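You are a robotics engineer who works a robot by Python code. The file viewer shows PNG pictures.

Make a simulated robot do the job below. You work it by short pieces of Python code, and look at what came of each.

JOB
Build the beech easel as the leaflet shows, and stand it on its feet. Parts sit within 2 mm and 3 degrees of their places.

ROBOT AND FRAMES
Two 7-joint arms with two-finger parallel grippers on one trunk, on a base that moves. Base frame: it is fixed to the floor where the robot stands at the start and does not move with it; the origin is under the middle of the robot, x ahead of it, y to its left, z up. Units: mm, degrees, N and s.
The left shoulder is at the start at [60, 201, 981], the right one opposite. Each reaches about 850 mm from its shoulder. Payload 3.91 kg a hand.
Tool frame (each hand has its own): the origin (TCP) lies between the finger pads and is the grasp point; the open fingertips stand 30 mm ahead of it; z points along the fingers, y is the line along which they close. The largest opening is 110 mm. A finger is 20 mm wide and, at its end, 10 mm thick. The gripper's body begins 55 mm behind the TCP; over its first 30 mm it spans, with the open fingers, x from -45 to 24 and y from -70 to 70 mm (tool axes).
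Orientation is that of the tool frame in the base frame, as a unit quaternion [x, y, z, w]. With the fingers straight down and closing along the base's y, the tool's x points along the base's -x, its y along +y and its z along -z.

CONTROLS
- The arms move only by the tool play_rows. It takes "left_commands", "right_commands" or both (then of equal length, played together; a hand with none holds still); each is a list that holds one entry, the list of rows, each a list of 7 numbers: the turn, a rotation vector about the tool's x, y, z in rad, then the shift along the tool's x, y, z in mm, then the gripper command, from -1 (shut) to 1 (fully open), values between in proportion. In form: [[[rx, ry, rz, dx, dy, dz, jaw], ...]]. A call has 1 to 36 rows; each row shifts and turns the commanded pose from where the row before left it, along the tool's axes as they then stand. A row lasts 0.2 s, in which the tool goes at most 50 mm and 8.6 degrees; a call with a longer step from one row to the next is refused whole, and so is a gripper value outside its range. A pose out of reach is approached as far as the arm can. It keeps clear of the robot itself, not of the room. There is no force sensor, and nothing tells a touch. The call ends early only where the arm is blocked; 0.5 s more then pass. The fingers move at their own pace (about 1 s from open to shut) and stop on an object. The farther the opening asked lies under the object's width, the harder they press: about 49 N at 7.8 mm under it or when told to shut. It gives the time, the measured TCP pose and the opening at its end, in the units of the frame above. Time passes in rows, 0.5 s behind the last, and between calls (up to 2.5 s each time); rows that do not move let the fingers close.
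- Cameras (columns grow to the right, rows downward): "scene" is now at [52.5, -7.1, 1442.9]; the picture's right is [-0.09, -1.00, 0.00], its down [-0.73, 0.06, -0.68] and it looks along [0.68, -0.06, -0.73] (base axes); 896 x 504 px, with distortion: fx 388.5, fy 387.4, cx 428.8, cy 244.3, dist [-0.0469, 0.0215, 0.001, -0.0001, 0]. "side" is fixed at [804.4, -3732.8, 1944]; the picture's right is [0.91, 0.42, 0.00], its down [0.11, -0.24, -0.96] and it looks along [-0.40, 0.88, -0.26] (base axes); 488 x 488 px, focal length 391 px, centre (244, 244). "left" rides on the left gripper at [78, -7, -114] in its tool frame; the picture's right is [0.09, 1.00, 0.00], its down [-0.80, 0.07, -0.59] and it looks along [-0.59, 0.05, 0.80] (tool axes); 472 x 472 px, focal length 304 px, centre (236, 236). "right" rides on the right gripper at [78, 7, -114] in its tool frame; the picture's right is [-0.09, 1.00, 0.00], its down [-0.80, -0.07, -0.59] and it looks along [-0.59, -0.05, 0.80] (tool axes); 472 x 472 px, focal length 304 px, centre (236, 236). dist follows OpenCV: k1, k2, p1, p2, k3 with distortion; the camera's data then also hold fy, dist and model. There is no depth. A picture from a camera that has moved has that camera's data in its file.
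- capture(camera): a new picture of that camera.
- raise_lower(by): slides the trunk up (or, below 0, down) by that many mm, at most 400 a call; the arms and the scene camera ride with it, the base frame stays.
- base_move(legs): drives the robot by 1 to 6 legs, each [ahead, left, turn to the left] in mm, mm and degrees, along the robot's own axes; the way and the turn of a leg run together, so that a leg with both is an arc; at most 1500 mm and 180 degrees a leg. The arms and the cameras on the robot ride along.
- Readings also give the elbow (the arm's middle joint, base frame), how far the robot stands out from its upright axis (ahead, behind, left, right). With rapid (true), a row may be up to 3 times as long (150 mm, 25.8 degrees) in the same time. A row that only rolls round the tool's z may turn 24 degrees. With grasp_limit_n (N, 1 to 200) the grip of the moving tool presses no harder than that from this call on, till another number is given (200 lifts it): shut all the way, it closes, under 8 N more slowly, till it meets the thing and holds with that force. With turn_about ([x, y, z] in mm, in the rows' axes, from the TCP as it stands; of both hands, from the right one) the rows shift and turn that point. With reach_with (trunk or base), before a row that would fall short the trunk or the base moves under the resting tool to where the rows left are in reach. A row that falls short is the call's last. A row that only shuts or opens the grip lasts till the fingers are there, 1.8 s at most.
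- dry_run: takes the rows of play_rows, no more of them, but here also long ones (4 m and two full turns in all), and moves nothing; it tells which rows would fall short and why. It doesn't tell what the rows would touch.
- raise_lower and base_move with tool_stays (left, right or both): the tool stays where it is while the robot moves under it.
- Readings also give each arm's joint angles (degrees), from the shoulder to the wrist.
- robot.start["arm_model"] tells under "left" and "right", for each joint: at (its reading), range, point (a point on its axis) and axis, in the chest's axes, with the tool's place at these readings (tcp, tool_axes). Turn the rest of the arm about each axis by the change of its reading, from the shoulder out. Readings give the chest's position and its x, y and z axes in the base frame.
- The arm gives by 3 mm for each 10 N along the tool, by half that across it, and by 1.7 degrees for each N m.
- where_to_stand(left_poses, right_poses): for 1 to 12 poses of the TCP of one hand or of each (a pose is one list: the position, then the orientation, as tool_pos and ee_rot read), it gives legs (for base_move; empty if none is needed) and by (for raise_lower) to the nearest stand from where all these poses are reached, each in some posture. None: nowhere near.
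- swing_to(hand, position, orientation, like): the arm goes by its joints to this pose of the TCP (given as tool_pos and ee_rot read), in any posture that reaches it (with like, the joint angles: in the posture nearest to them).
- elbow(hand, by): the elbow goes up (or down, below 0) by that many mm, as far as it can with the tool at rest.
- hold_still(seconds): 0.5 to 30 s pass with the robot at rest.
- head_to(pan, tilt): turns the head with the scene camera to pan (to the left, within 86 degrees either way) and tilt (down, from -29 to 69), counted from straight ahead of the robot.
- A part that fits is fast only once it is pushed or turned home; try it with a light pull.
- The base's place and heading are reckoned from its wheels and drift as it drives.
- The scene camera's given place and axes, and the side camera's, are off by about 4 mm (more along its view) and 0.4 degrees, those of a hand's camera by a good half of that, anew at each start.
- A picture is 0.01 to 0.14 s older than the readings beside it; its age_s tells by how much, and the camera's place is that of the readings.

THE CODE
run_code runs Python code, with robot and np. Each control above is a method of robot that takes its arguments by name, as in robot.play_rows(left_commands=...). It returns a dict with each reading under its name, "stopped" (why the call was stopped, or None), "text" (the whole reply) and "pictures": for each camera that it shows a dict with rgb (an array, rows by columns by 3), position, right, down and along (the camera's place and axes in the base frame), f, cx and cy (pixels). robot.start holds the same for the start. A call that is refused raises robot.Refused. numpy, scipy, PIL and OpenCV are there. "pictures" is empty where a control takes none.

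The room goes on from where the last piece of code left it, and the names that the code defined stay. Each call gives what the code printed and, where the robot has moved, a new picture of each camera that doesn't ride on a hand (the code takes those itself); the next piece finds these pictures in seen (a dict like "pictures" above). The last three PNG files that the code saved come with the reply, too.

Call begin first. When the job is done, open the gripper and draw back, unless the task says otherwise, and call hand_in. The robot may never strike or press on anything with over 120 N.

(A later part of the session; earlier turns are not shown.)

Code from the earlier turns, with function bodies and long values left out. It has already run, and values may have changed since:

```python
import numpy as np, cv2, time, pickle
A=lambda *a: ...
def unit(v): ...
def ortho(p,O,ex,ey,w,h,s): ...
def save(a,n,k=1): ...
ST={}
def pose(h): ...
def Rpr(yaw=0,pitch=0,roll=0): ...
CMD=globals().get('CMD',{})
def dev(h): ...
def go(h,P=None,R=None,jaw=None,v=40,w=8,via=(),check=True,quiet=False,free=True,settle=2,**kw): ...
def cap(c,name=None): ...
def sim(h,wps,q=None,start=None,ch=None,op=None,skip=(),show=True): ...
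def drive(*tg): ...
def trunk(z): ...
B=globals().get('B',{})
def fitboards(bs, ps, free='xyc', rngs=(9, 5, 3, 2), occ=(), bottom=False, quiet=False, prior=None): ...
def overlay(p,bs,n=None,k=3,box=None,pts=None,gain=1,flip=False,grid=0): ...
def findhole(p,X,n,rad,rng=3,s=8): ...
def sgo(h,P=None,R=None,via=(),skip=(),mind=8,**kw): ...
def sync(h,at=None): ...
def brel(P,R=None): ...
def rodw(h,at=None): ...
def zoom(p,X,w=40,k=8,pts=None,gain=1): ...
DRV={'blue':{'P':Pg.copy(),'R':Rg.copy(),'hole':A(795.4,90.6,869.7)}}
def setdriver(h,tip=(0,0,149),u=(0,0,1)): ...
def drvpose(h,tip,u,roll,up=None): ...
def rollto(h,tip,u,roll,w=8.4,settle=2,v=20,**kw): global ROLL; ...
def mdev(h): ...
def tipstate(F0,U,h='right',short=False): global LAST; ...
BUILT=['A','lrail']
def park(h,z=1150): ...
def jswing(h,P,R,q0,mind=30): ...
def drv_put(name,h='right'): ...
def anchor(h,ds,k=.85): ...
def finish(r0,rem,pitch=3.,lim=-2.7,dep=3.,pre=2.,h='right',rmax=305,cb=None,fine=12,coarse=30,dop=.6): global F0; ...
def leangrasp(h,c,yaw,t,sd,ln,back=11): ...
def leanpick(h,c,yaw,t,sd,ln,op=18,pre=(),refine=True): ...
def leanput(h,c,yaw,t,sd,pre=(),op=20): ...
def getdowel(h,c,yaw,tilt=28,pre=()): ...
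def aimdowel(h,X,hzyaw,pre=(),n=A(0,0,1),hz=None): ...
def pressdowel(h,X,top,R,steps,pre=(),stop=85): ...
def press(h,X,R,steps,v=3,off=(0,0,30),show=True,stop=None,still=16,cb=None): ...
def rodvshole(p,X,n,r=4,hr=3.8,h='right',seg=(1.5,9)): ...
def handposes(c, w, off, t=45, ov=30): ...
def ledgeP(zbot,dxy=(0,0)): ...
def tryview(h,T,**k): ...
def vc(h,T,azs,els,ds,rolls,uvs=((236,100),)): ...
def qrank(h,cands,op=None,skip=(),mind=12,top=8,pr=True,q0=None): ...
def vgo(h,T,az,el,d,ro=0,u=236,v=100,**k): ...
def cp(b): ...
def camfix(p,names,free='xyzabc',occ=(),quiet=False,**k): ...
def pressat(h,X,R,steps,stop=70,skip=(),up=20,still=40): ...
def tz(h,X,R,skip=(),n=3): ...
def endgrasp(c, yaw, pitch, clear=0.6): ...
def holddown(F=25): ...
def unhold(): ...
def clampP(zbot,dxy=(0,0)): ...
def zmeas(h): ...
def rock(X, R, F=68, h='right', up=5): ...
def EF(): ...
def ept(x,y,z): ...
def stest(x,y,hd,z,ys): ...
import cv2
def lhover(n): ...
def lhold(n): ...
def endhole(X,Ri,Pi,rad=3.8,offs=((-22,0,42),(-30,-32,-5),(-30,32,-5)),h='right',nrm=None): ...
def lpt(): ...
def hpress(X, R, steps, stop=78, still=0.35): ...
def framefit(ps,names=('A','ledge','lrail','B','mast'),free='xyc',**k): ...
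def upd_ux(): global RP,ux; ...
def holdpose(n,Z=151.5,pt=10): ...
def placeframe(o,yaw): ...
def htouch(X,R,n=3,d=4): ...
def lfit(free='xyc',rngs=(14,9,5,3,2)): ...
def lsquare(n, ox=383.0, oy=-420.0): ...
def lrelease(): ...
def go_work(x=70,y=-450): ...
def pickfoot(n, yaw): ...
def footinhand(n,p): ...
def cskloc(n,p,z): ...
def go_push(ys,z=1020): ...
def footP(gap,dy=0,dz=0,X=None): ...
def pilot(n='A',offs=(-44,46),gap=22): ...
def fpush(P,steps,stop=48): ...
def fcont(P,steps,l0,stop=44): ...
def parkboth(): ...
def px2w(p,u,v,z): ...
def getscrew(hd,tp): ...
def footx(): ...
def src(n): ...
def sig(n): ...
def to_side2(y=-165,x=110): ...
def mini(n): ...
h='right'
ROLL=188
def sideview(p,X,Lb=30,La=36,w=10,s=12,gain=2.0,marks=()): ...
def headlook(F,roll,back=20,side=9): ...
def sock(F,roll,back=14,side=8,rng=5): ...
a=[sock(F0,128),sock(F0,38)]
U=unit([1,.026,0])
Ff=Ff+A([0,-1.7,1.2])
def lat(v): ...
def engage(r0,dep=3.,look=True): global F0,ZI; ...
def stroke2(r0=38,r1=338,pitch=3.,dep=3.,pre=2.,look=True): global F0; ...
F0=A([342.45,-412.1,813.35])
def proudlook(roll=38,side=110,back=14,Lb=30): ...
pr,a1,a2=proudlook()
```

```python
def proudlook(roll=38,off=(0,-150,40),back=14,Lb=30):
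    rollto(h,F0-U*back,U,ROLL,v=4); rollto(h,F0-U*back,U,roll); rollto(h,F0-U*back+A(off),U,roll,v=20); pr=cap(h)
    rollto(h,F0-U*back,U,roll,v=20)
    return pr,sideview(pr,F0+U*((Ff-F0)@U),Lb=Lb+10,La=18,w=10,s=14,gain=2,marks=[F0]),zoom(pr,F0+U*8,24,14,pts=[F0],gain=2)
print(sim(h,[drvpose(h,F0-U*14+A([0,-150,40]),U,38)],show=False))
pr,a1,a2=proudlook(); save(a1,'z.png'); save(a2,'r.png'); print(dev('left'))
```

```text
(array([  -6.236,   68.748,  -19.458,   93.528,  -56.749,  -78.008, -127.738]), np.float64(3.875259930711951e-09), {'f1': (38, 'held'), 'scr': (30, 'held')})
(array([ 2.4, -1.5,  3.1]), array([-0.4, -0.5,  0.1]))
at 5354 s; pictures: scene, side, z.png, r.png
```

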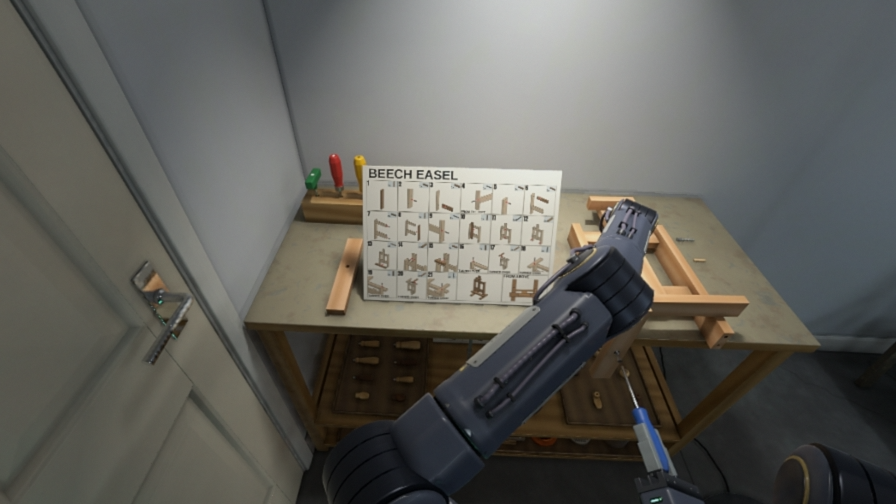

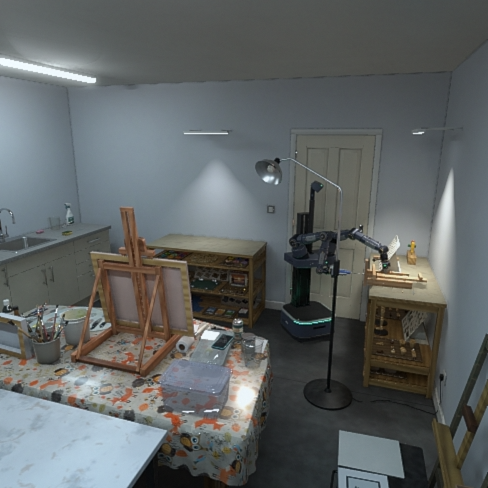

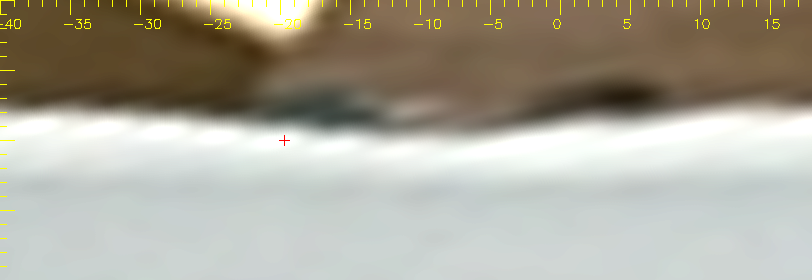

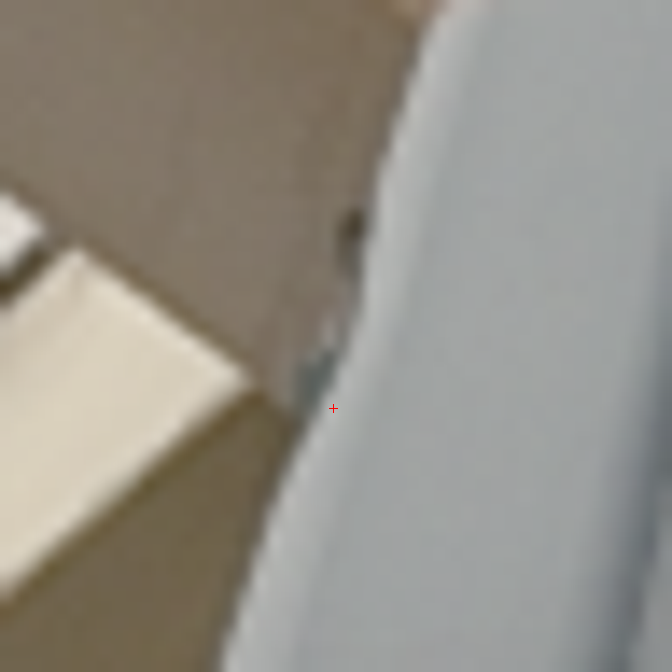

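```python
Ff=Ff+U*1.5; F0=F0+U*1.2
for i in range(4):
    if not stroke2(): break
pr,a1,a2=proudlook(off=(0,-170,-40)); save(a1,'z.png'); save(a2,'r.png'); print(dev('left'),(Ff-F0)@U)
```

```text
sock 38 [ 348.72 -414.53  816.14] 1.5 0.18 meas-cmd [ 2.84  1.47 -0.93]
Traceback (most recent call last):
  File "code475", line 3, in <module>
    if not stroke2(): break
           ~~~~~~~^^
  File "code472", line 19, in stroke2
    ok,o=engage(r0,dep,look)
         ~~~~~~^^^^^^^^^^^^^
  File "code472", line 6, in engage
    X,Xc,ZI=sock(F0,r0,back=12,side=7,rng=3.5); d=lat(Xc-F0); assert np.linalg.norm(d)<3.6,d; F0=F0+d
                                                                     ^^^^^^^^^^^^^^^^^^^^^
AssertionError: [ 0.117 -4.515  3.684]
at 5355 s; pictures: scene, side
```

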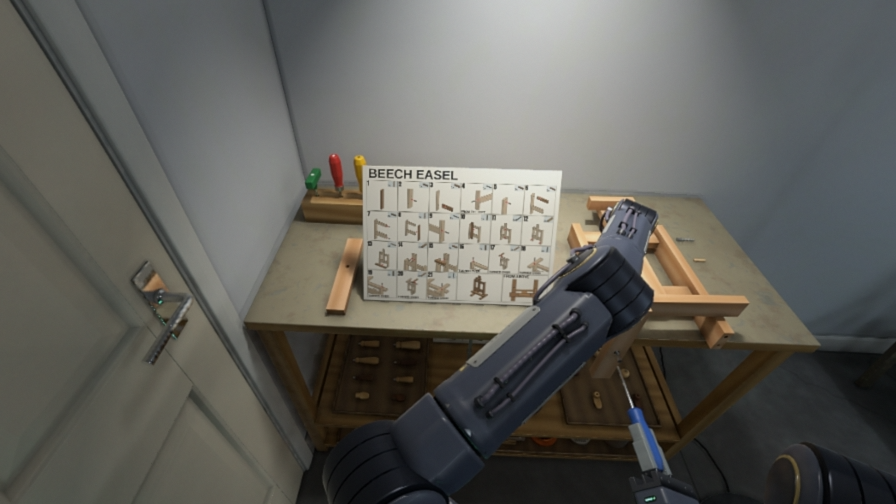

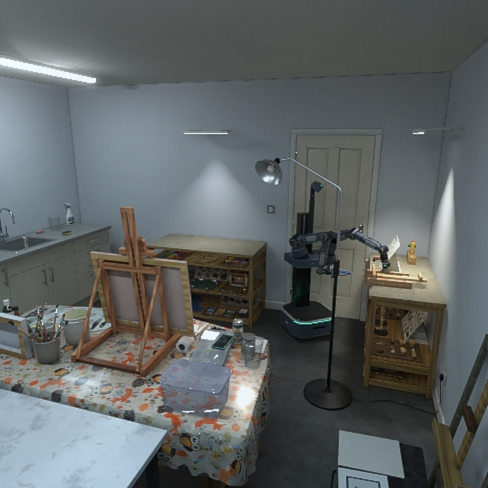

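```python
z0=ZI
anchor(h,[mdev(h)],.8)
X,Xc,z1=sock(F0,38,back=13,side=8,rng=2.5)
save(np.hstack([z0,z1]),'r.png'); print(F0)
```

```text
sock 38 [ 348.63 -411.16  813.76] 1.9 0.2 meas-cmd [0.19 0.22 1.92]
[ 348.634 -411.407  813.387]
at 5356 s; pictures: scene, side, r.png
```

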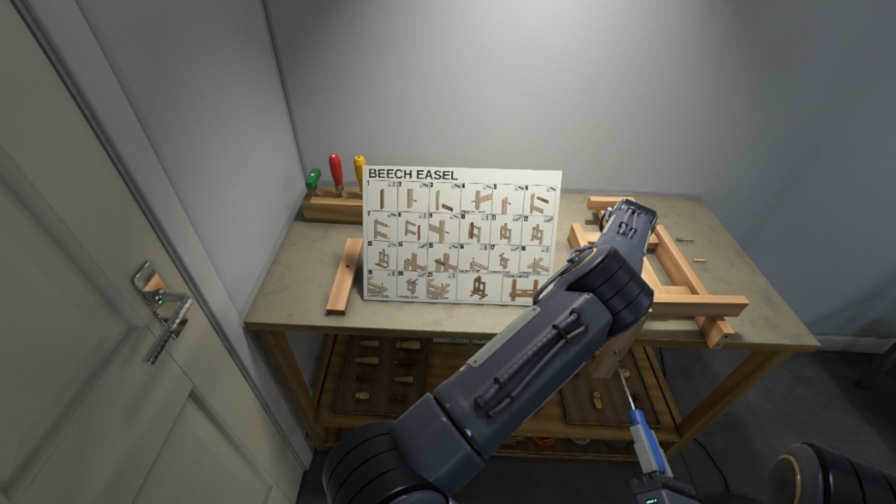

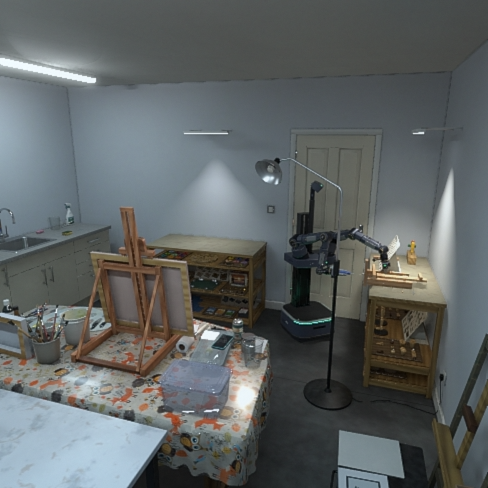

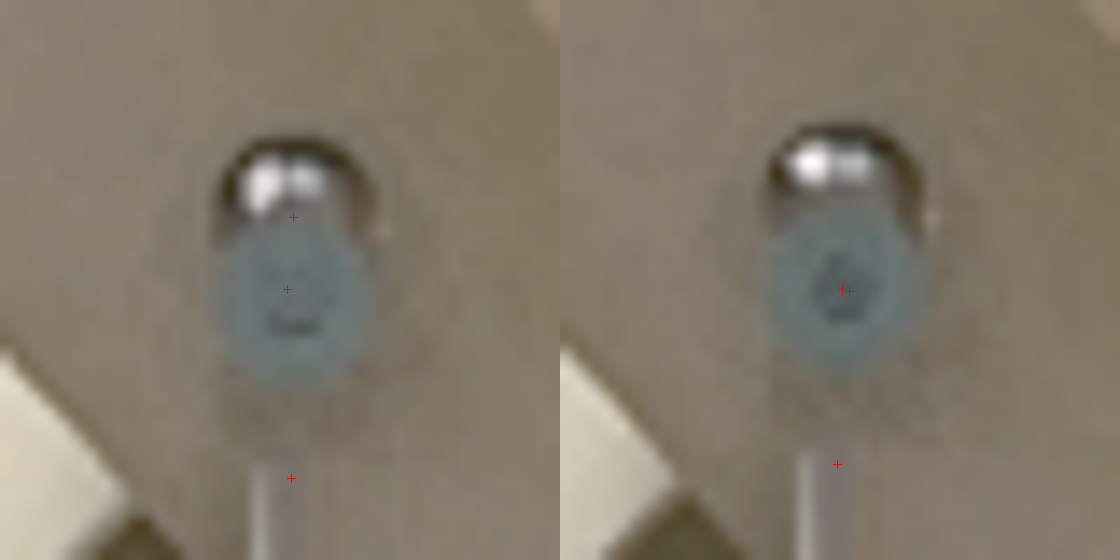

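```python
def findhead(p,F,rng=4,s=8):
    ex=unit(np.cross(U,[0,0,1.])); ey=np.cross(U,ex); W=rng+8
    a=ortho(p,F-ex*W-ey*W,ex,ey,2*W,2*W,s).astype(np.float32)
    g=(a[...,1]+a[...,2]-2*a[...,0])/(a.sum(2)+30)
    yy,xx=np.mgrid[-7*s:7*s+1,-7*s:7*s+1]; rr=np.hypot(xx,yy)/s
    k1=((rr<4.8)&(rr>3.4)).astype(np.float32); k2=((rr>5.2)&(rr<6.6)).astype(np.float32)
    sc=cv2.filter2D(g,-1,k1/k1.sum()-k2/k2.sum()); c=int(W*s); m=int(rng*s)
    w=sc[c-m:c+m+1,c-m:c+m+1]; j,i=np.unravel_index(w.argmax(),w.shape)
    return F+ex*(i-m)/s+ey*(j-m)/s,float(w.max())
def sock(F,roll,back=14,side=8,rng=4):
    P,R=drvpose(h,F,U,roll)
    rollto(h,F-U*back-R[:,0]*side,U,roll); pr=cap(h); t,u=rodw(h,pr['right_pose'])
    X,sc=findhead(pr,F,rng)
    tc=rodw(h)[0]
    print('sock',roll,X.round(2),round(sc,3),'meas-cmd',(t-tc).round(2))
    return X,X-lat(t-tc),zoom(pr,F,20,14,pts=[t,F,X],gain=2)
a=[sock(F0,38,12,7),sock(F0,38,13,8)]
print([x[1].round(2) for x in a]); save(np.hstack([x[2] for x in a]),'r.png')
```

```text
sock 38 [ 348.63 -411.16  812.39] 0.162 meas-cmd [0.02 0.18 0.76]
sock 38 [ 348.63 -411.16  812.01] 0.166 meas-cmd [0.39 0.2  0.03]
[array([ 348.63, -411.33,  811.63]), array([ 348.63, -411.35,  811.98])]
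at 5357 s; pictures: scene, side, r.png
```

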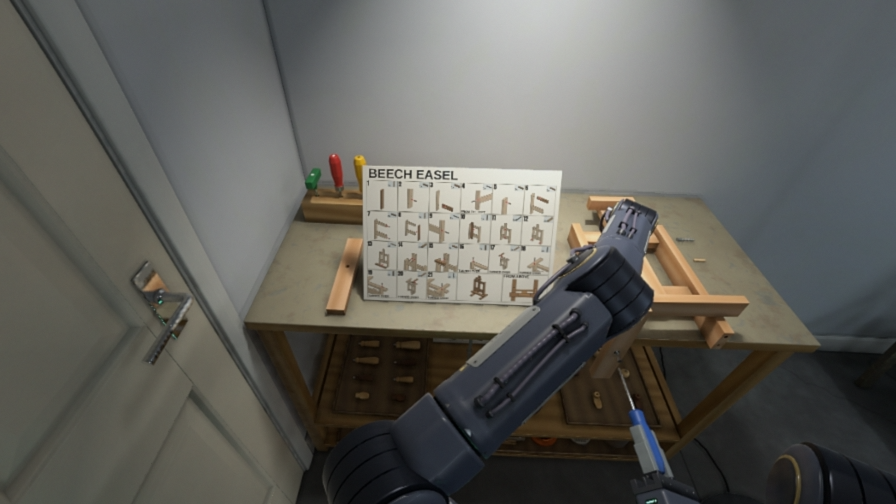

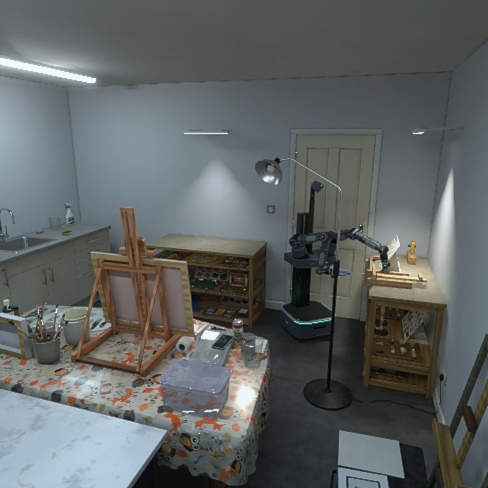

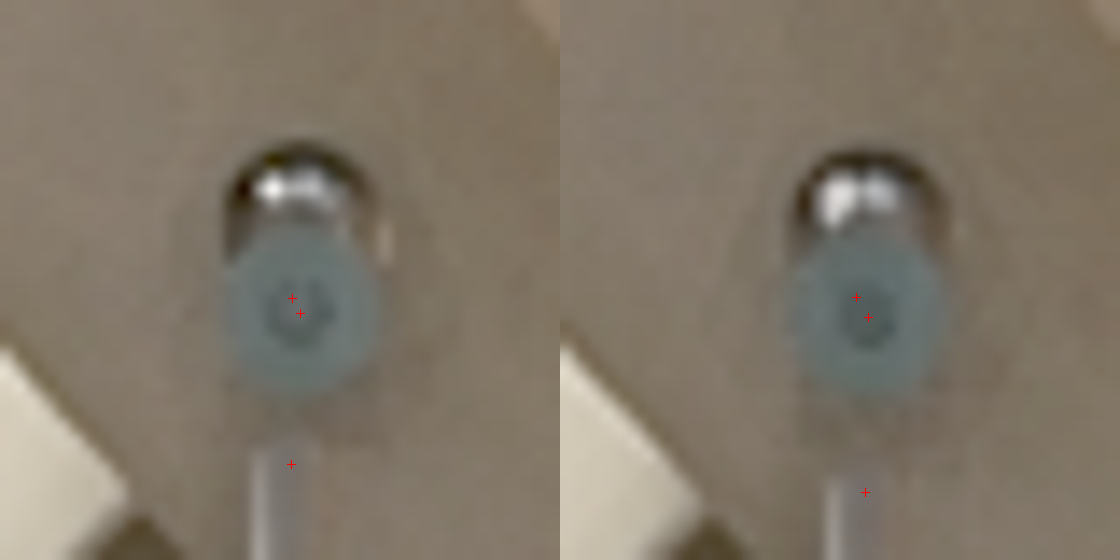

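```python
setdriver(h,(0.6,-0.55,149)); F0=F0+lat(a[1][1]-F0)
for i in range(4):
    if not stroke2(): break
pr,a1,a2=proudlook(off=(0,-170,-40)); save(a1,'z.png'); save(a2,'r.png'); print(dev('left'),(Ff-F0)@U)
```

```text
sock 38 [ 348.64 -411.72  813.73] 0.161 meas-cmd [ 1.63 -0.51  1.32]
[r38 c2.8 w1.6 lat[ 0.  -0.4  0.5] tw-0.12] [r78 c5.3 w2.5 lat[ 0.  -0.4  0.2] tw-1.02] [r338 c7.5 w5.6 lat[ 0.  -0.8  0.6] tw-0.86] | depth 3.1 proud 17.5 open 26.7 [ 1.6 -2.1  3.2] 1023.0
sock 38 [ 351.13 -411.23  812.79] 0.175 meas-cmd [ 1.26 -0.39  0.31]
[r38 c2.8 w2.7 lat[ 0.  -1.  -0.3] tw-0.03] [r78 c5.3 w3.0 lat[ 0.  -1.1  1.1] tw-0.63] [r338 c7.5 w6.1 lat[ 0.  -1.2  0.6] tw-0.81] | depth 3.6 proud 15.0 open 26.7 [ 1.9 -2.   3.2] 1020.9
sock 38 [ 353.63 -411.13  813.48] 0.168 meas-cmd [0.95 0.13 1.4 ]
[r38 c2.8 w3.3 lat[ 0.  -0.2  2.3] tw-0.05] [r78 c5.3 w2.7 lat[-0.   0.7  1.8] tw-0.86] [r338 c7.5 w5.1 lat[ 0.  -1.2  1.3] tw-1.21] | depth 2.6 proud 12.5 open 26.7 [ 1.7 -2.   3.2] 1022.0
sock 38 [ 356.14 -411.54  813.7 ] 0.182 meas-cmd [1.   0.13 0.96]
[r38 c2.8 w2.5 lat[-0.   1.2  1.4] tw0.24] [r78 c5.3 w2.7 lat[ 0.  -0.8  2. ] tw-0.85] [r338 c7.5 w5.5 lat[-0.   0.6  1.3] tw-0.90] | depth 3.0 proud 10.0 open 26.7 [ 0.3 -2.3  3.1] 1015.2
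(array([ 0.3, -2.3,  3. ]), array([-0.6, -0.4,  0.2])) 10.012232041813071
at 5448 s; pictures: scene, side, z.png, r.png
```

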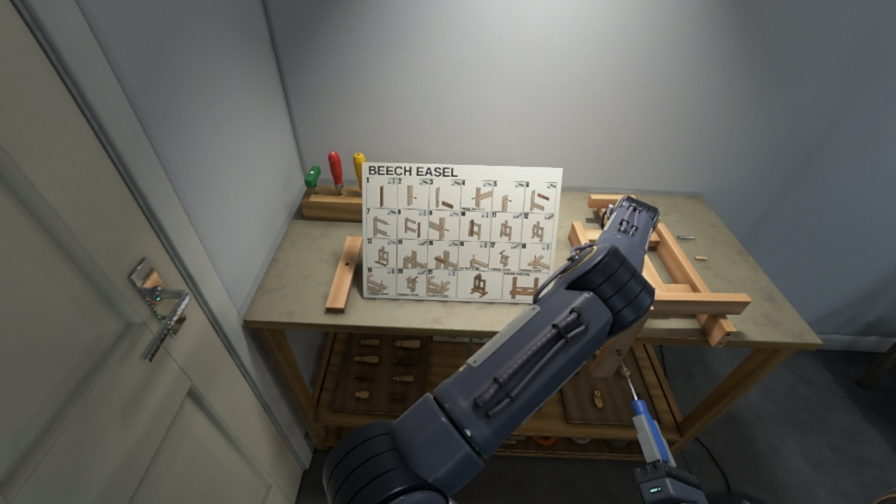

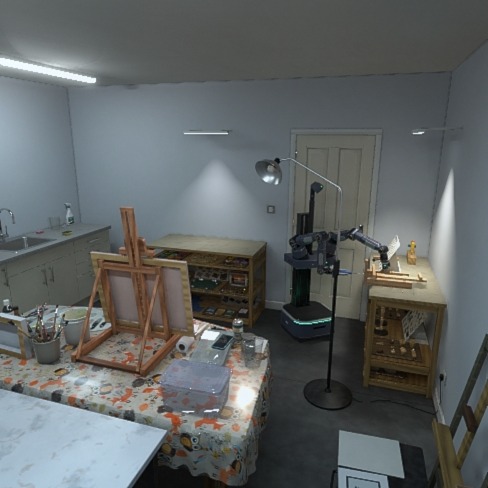

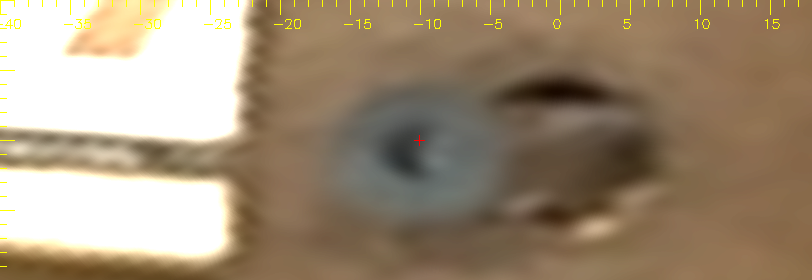

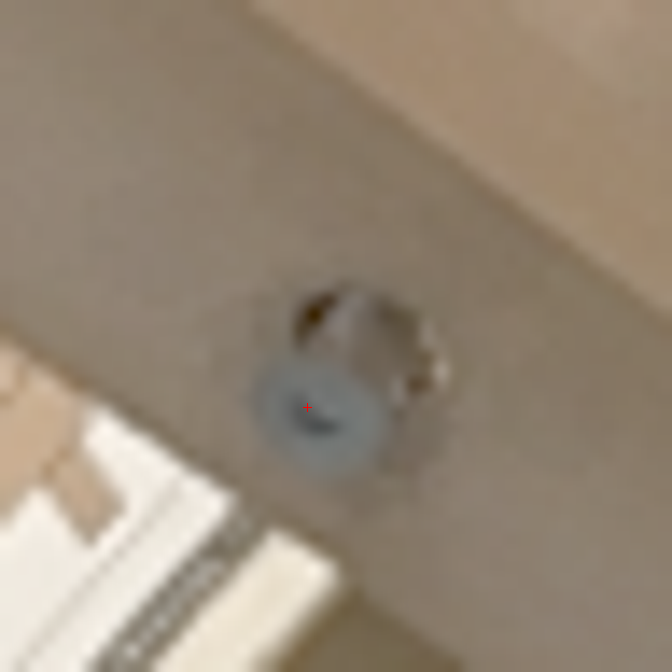

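```python
for i in range(3):
    if not stroke2(): break
pr,a1,a2=proudlook(off=(0,-170,-40),back=16); save(a1,'z.png'); save(a2,'r.png'); print(dev('left'),(Ff-F0)@U)
```

```text
sock 38 [ 358.67 -412.7   813.61] 0.19 meas-cmd [ 3.06 -0.17  1.75]
[r38 c2.8 w1.5 lat[-0.   1.   1.4] tw-0.37] [r78 c5.3 w2.2 lat[-0.   1.3  1.9] tw-1.01] [r338 c7.5 w6.9 lat[-0.   1.4  1.3] tw-1.14] | depth 4.4 proud 7.5 open 26.9 [-0.1 -2.4  2.7] 1015.2
sock 38 [ 361.13 -411.13  812.98] 0.186 meas-cmd [3.53 2.46 1.41]
[r38 c2.8 w1.0 lat[-0.1  2.3  1.9] tw-0.56] [r46 c2.8 w1.9 lat[-0.   1.4  2.5] tw-1.30] [r86 c5.4 w2.6 lat[-0.1  2.4  2. ] tw-1.08] [r338 c7.5 w6.2 lat[-0.1  3.2  1.4] tw-1.32] | depth 3.7 proud 5.0 open 26.6 [ 1.2 -1.9  3.4] 1015.2
sock 38 [ 363.63 -411.06  813.2 ] 0.177 meas-cmd [4.23 2.1  1.01]
[r38 c2.8 w0.7 lat[-0.   1.2  1. ] tw-0.45] [r46 c2.8 w1.8 lat[-0.   1.3  1.8] tw-1.29] [r86 c5.4 w3.3 lat[-0.   1.8  1.9] tw-1.10] [r338 c7.5 w6.3 lat[-0.1  2.4  0.8] tw-1.62] | depth 3.8 proud 2.5 open 26.6 [ 0.1 -0.8  3.7] 1015.2
(array([-0. , -0.9,  3.7]), array([-0.6, -0.4,  0.2])) 2.51223204181306
at 5520 s; pictures: scene, side, z.png, r.png
```

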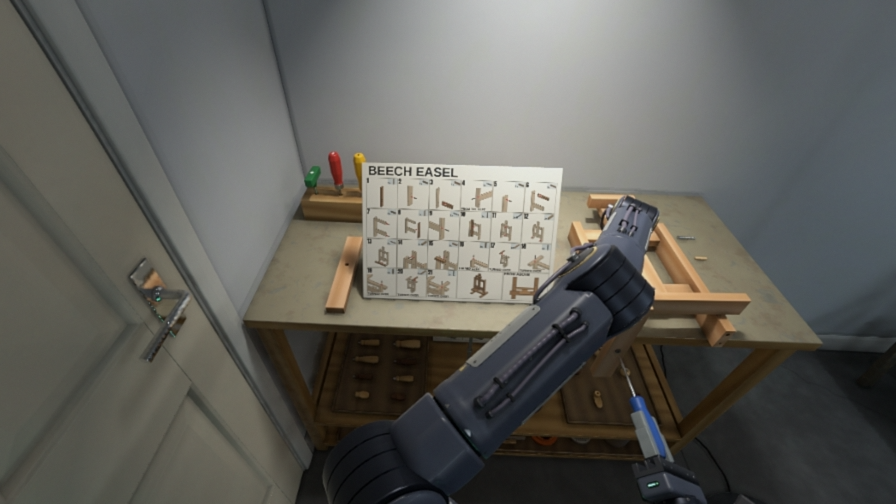

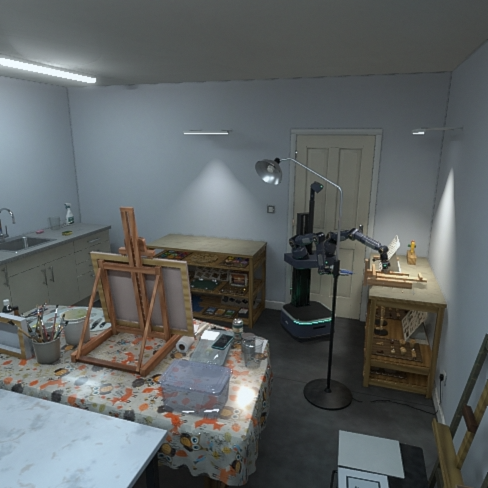

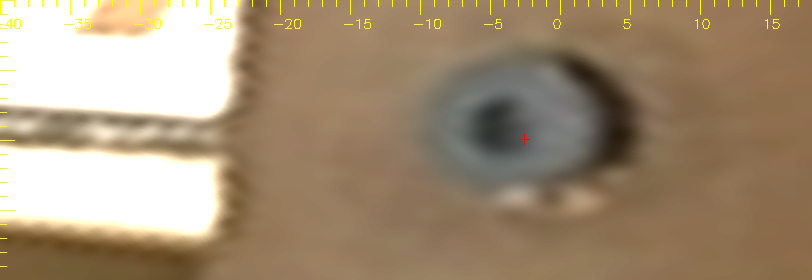

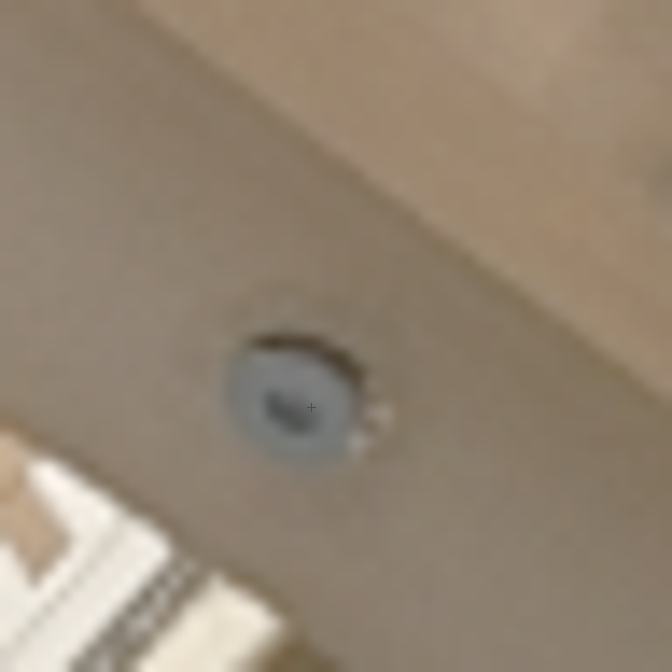

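```python
ds=[mdev(h)]; rollto(h,F0-U*14,U,38); ds.append(mdev(h)); print(anchor(h,ds))
X,Xc,z1=sock(F0,38,13,8); F0=F0+lat(Xc-F0)+U*.3
if stroke2(38,158):
    ok,o=engage(38); print(ok,o)
    if ok: print(finish(ROLL,1.8,lim=-2.7,rmax=338-ROLL))
pr,a1,a2=proudlook(off=(0,-170,-40),back=16); save(a1,'z.png'); save(a2,'r.png'); print(dev('left'),(Ff-F0)@U)
```

```text
[3.49 0.94 0.68 0.17 0.09 0.07]
sock 38 [ 366.12 -410.74  812.94] 0.165 meas-cmd [1.   2.49 0.61]
sock 38 [ 366.44 -411.32  812.83] 0.174 meas-cmd [1.53 1.66 0.83]
[r38 c2.8 w0.6 lat[-0.   1.2  2.2] tw-0.30] [r46 c2.8 w0.6 lat[-0.   1.3  2.1] tw-1.50] [r30 c2.8 w1.4 lat[-0.   1.4  1.2] tw1.49] [r38 c2.8 w2.0 lat[-0.1  2.2  1.9] tw-0.13] [r78 c5.3 w2.2 lat[-0.   1.4  1.8] tw-1.31] [r158 c6.0 w3.0 lat[-0.   1.2  2.5] tw-1.57] | depth 2.0 proud 1.2 open 26.7 [ 2.5 -1.8  1.9] 1017.5
sock 38 [ 367.42 -410.78  813.5 ] 0.165 meas-cmd [2.54 1.72 0.78]
True ['[r38 c2.8 w2.5 lat[-0.   0.8  0.4] tw-0.16]']
[r38 c2.5 w2.5 lat[-0.   0.9  0.5] tw-0.16]
[r68 c5.2 w2.9 lat[-0.   1.2  0.6] tw-1.67] 26.7
[r98 c5.5 w3.4 lat[-0.1  2.1  0.4] tw-1.69] 26.7
[r128 c5.7 w3.0 lat[-0.   0.9  1.5] tw-1.76] 26.7
[r158 c6.0 w2.9 lat[-0.   1.4  2. ] tw-1.78] 26.7
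[r188 c6.2 w3.8 lat[-0.   0.9  0.7] tw-1.86] 26.7
[r200 c6.3 w3.8 lat[ 0.  -0.1  1. ] tw-1.73] 26.7
[r212 c6.4 w3.7 lat[-0.   0.1  1.4] tw-1.85] 26.7
[r224 c6.5 w3.9 lat[-0.   0.1  0.5] tw-1.84] 26.7
[r236 c6.6 w3.7 lat[-0.   0.4  0.5] tw-1.67] 26.7
[r248 c6.7 w3.5 lat[-0.   0.3  0.3] tw-2.50] 26.8
[r260 c6.8 w4.0 lat[-0.   0.1  0.4] tw-2.79] 28.2
end: twist [r255 c-6.0 w-4.9 lat[ 0.  -0.2  1.4] tw0.19] 28.2
twist
(array([ 2.3, -0.1,  2.3]), array([-0.4, -0.4, -0.1])) -0.6377679581869129
at 5572 s; pictures: scene, side, z.png, r.png
```

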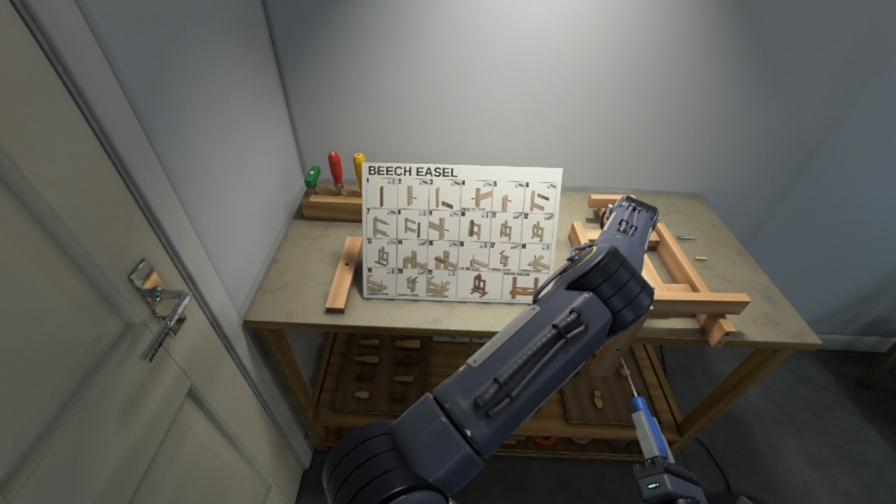

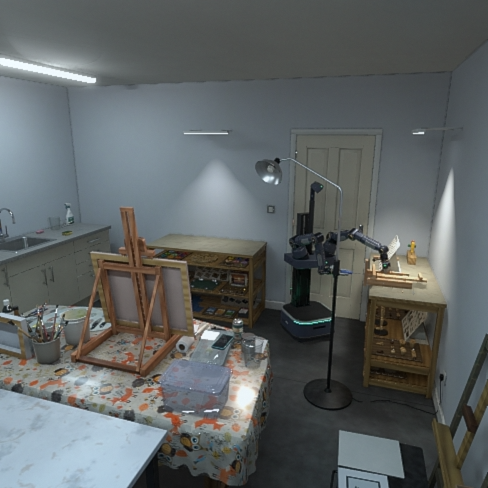

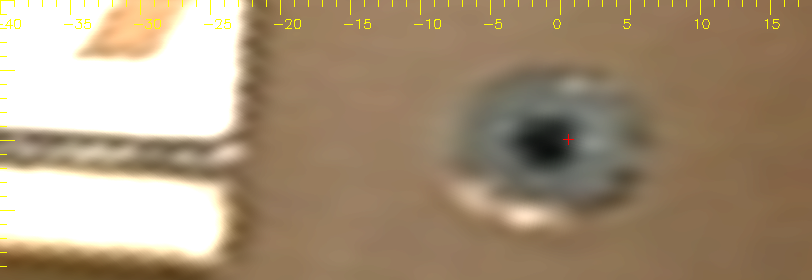

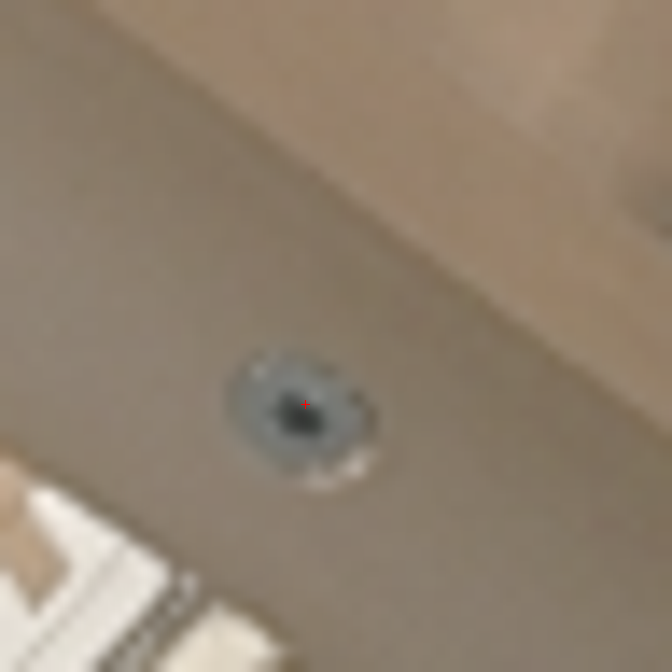

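```python
B.pop('scr',None)
rollto(h,F0-U*50,U,38); pr=cap(h); t,u=rodw(h,pr['right_pose']); zz=zoom(pr,t-u*30,40,8,pts=[t,t-u*40,t-u*70],gain=1.6)
go('left',CMD['left'][0]+A([0,0,2.5]),CMD['left'][1],v=3,free=False,quiet=True)
lrelease(); lfit()
J=ept(-20,0,0)
_=qrank('left',vc('left',J,(-90,-80),(10,25),(190,230),(0,30),((236,100),(310,100),(160,100))),mind=28,top=6)
save(zz,'r.png')
```

```text
left opening 41.8 dev [0.6 0.3 2. ] [ 0.  -0.3  0.1]
fit xyc [ 0.26 -1.39  0.22] n 630 inl 0.84 c [ 557.4 -407.7  827.6] d [339.4  56.   20. ] ax [1.    0.021 0.   ]
origin [ 387.622 -421.252  827.6  ] yaw 1.19
(-90, 10, 230, 0, 236, 100) 28 {'ledge': (28, 'hand'), 'table': (42, 'hand'), 'rib2': (48, 'hand')} [51, 36, 22, 110, 81, 37, -152]
(-90, 10, 230, 0, 310, 100) 42 {'table': (42, 'hand'), 'ledge': (44, 'hand'), 'f1': (46, 'hand')} [42, 36, 10, 106, 69, 52, -141]
(-90, 10, 230, 0, 160, 100) 36 {'ledge': (36, 'hand'), 'rib2': (42, 'hand'), 'table': (43, 'hand')} [79, 55, 65, 114, -24, -5, -63]
(-90, 10, 230, 30, 236, 100) 43 {'ledge': (43, 'hand'), 'table': (47, 'hand'), 'f1': (47, 'hand')} [80, 56, 65, 120, -52, -5, -67]
(-90, 10, 230, 30, 310, 100) 47 {'table': (47, 'hand'), 'f1': (48, 'hand'), 'ledge': (65, 'hand')} [73, 47, 54, 116, 44, 16, -157]
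(-90, 10, 230, 30, 160, 100) 39 {'ledge': (39, 'hand'), 'table': (46, 'hand'), 'f1': (49, 'hand')} [32, 34, 2, 123, -54, -54, -36]
16 of 48
at 5578 s; pictures: scene, side, o.png, r.png
```

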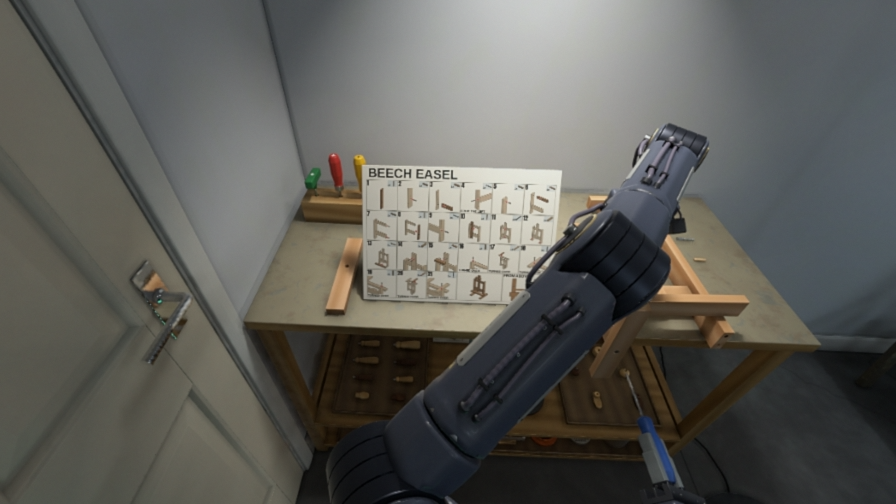

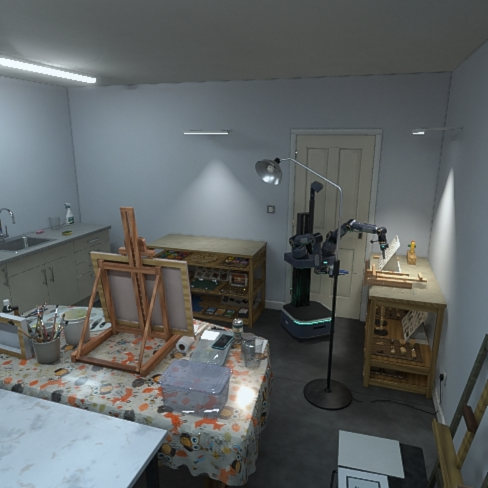

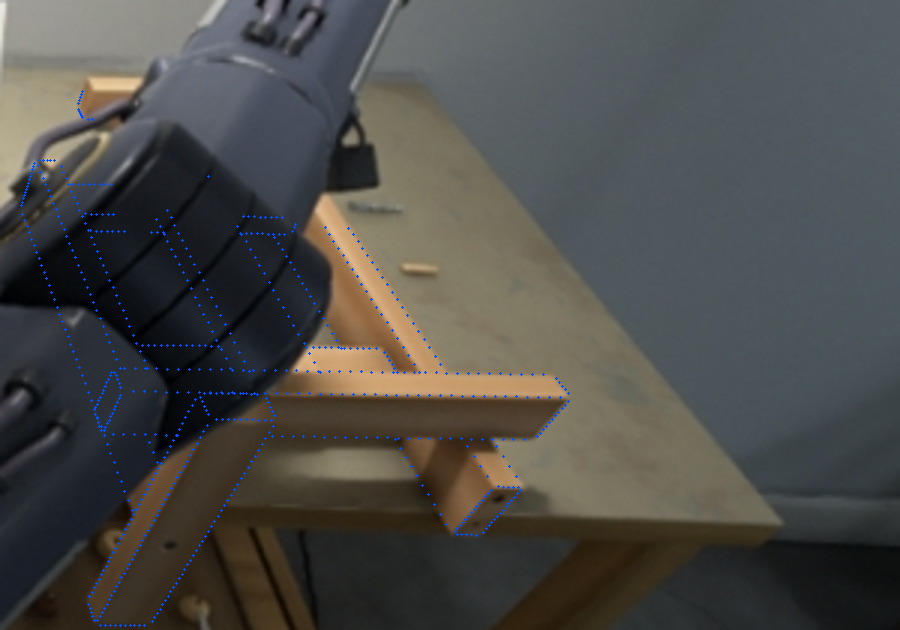

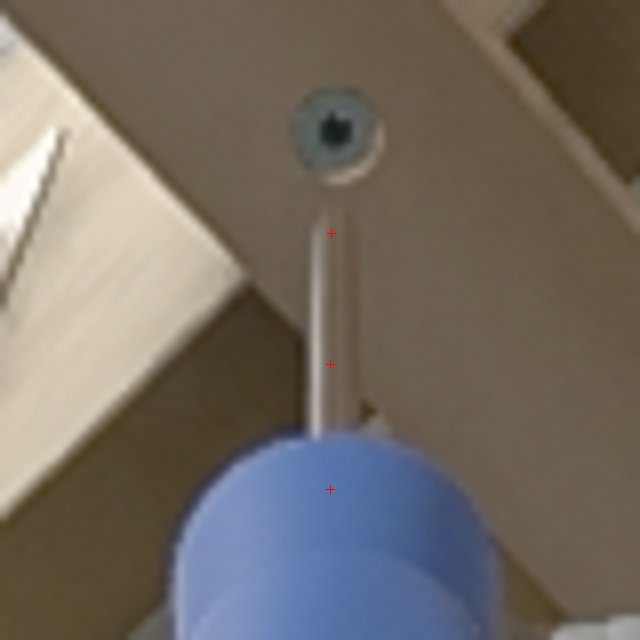

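```python
setdriver(h,(0.4,0,149)); rollto(h,F0-U*110,U,188); sync(h)
pl=vgo('left',J,-90,10,230,30,310,100)
save(zoom(pl,J,60,8,pts=[ept(-20,-28,0),ept(-20,28,0),ept(-30,0,-20)],gain=1.5),'z.png')
r=fitboards([cp(B[k]) for k in BUILT],[pl],free='xyzc'); overlay(pl,r,'o.png',k=2)
```

```text
plan left try 3 {'f1': (21, 'hand')}
fit xyzc [-0.46 -1.56  0.34  0.18] n 165 inl 0.86 c [ 556.9 -409.3  827.9] d [339.4  56.   20. ] ax [1.    0.024 0.   ]
at 5586 s; pictures: scene, side, z.png, o.png
```

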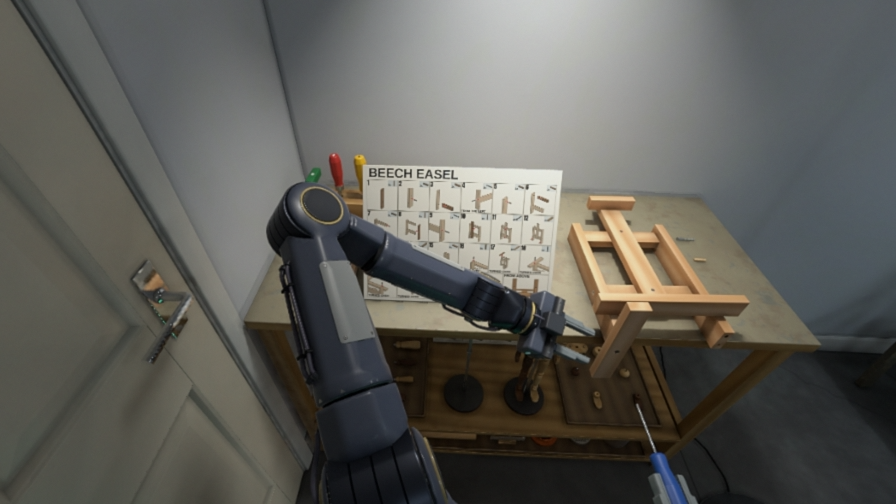

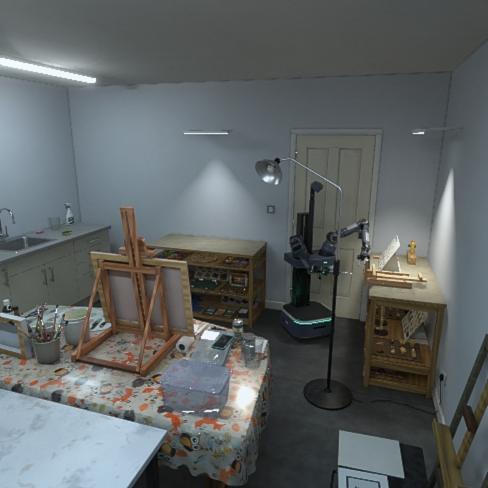

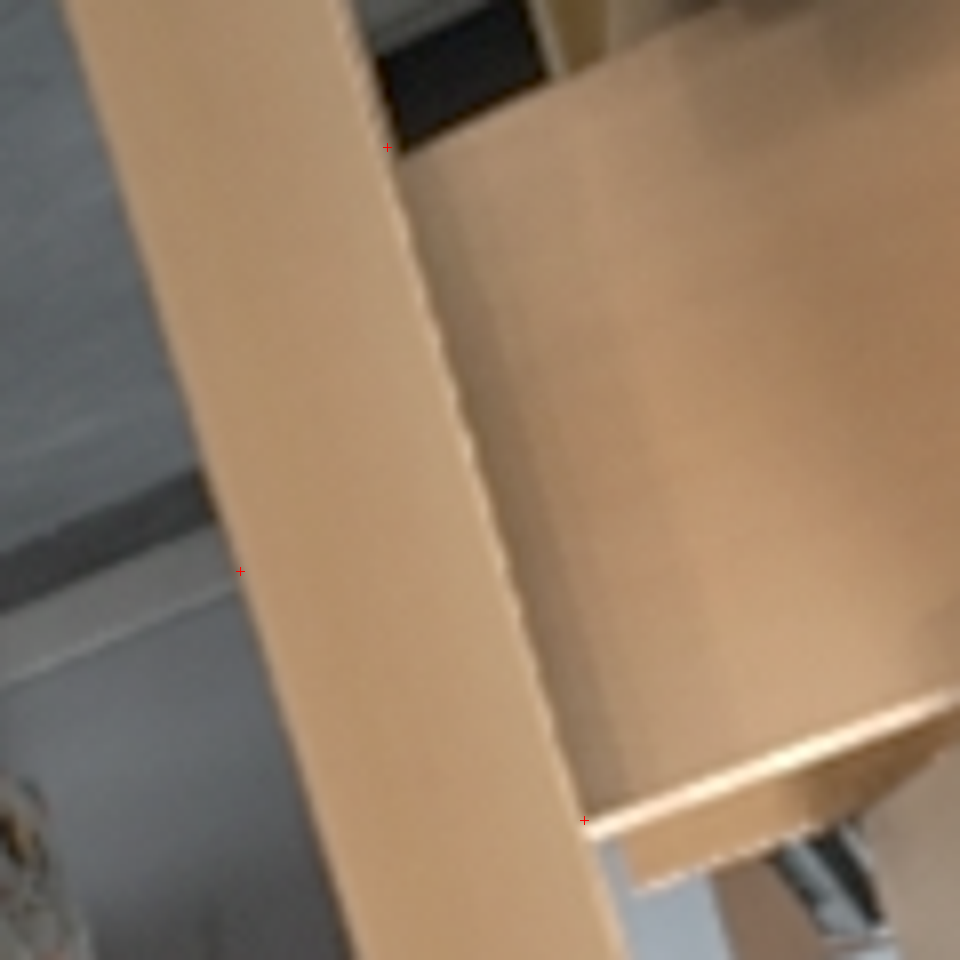

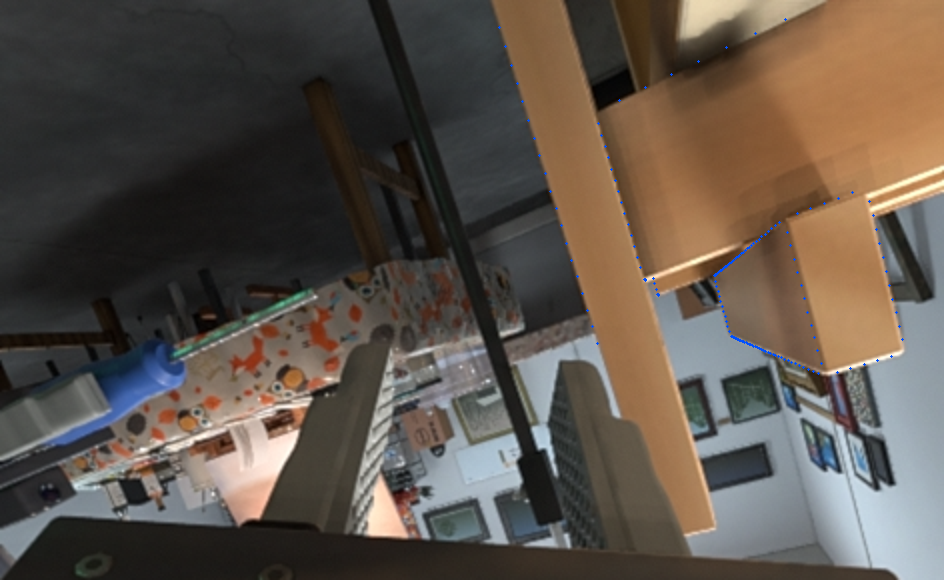

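```python
Pl,Rl=CMD['left']; sgo('left',Pl+A([-40,50,40]),Rl,quiet=True)
park('left')
P,R=brel([400,-240,1160],Rpr(0,25))
jswing(h,P,R,A([11.9,-8.9,24.7,101.5,-21.7,66.5,14.0]),mind=40)
print(ST['left_joint angles'],pose('left')[0],ST['left_elbow'])
trunk(1132)
drive((-70,-170,10))
to_side2()
```

```text
plan left try 1 {}
left home None [-11.4, -9.7, 10.2, 93.0, -20.3, 94.0, 17.8]
jswing [ 12.  -9.  24. 101. -21.  67.  13.] 0.0 {}
None [11.0, -9.6, 23.2, 101.6, -21.1, 66.7, 12.9] 27.9
[-11.4, -9.6, 10.2, 93.0, -20.3, 93.9, 17.8] [ 233.635 -191.912 1200.5  ] [69.8, 144.2, 1333.1]
base (array([ -67.5, -171.6]), np.float64(10.01), 1131.9)
base (array([ 108.5, -167.7]), np.float64(75.01), 1132.0)
register n 171 shift [-1.53  2.94  1.84] med res 0.21
register n 159 shift [ 0.11 -0.36  0.04] med res 0.2
(array([ 107.1, -165.1]), np.float64(76.89), 1132.0)
at 5618 s; pictures: scene, side
```

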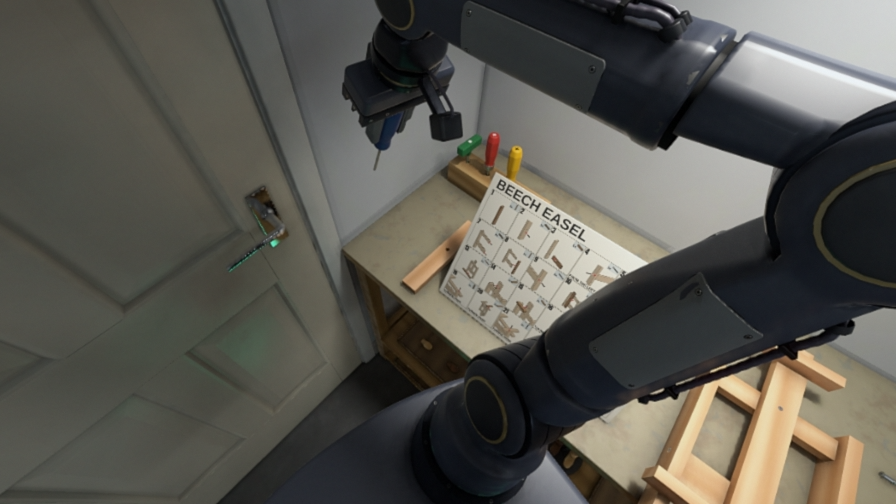

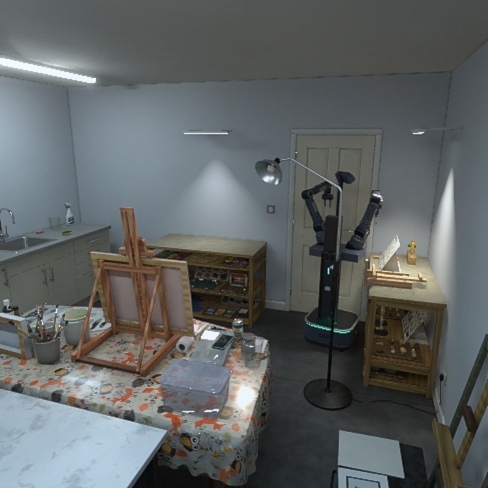

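```python
print(DRV['blue']['P'],DRV['blue']['hole'],ST['right_opening'])
p=drv_put('blue'); save(p['rgb'],'r.png',2)
```

```text
[795.722  95.826 952.93 ] [795.15  90.6  869.7 ] 27.9
hole [796.15  90.6  869.7 ] 5.000000000000001 0.30875295956130594
right at [795.2  92.7 954.9] err [-1.   1.7  1.5] rot [-0.3 -0.2 -0.1] open 27.8 elb [ 536.   30. 1324.] 
right opening 47.8 dev [ 0.   0.5 -0.6] [-0.2 -0.1  0.4]
at 5630 s; pictures: scene, side, r.png
```

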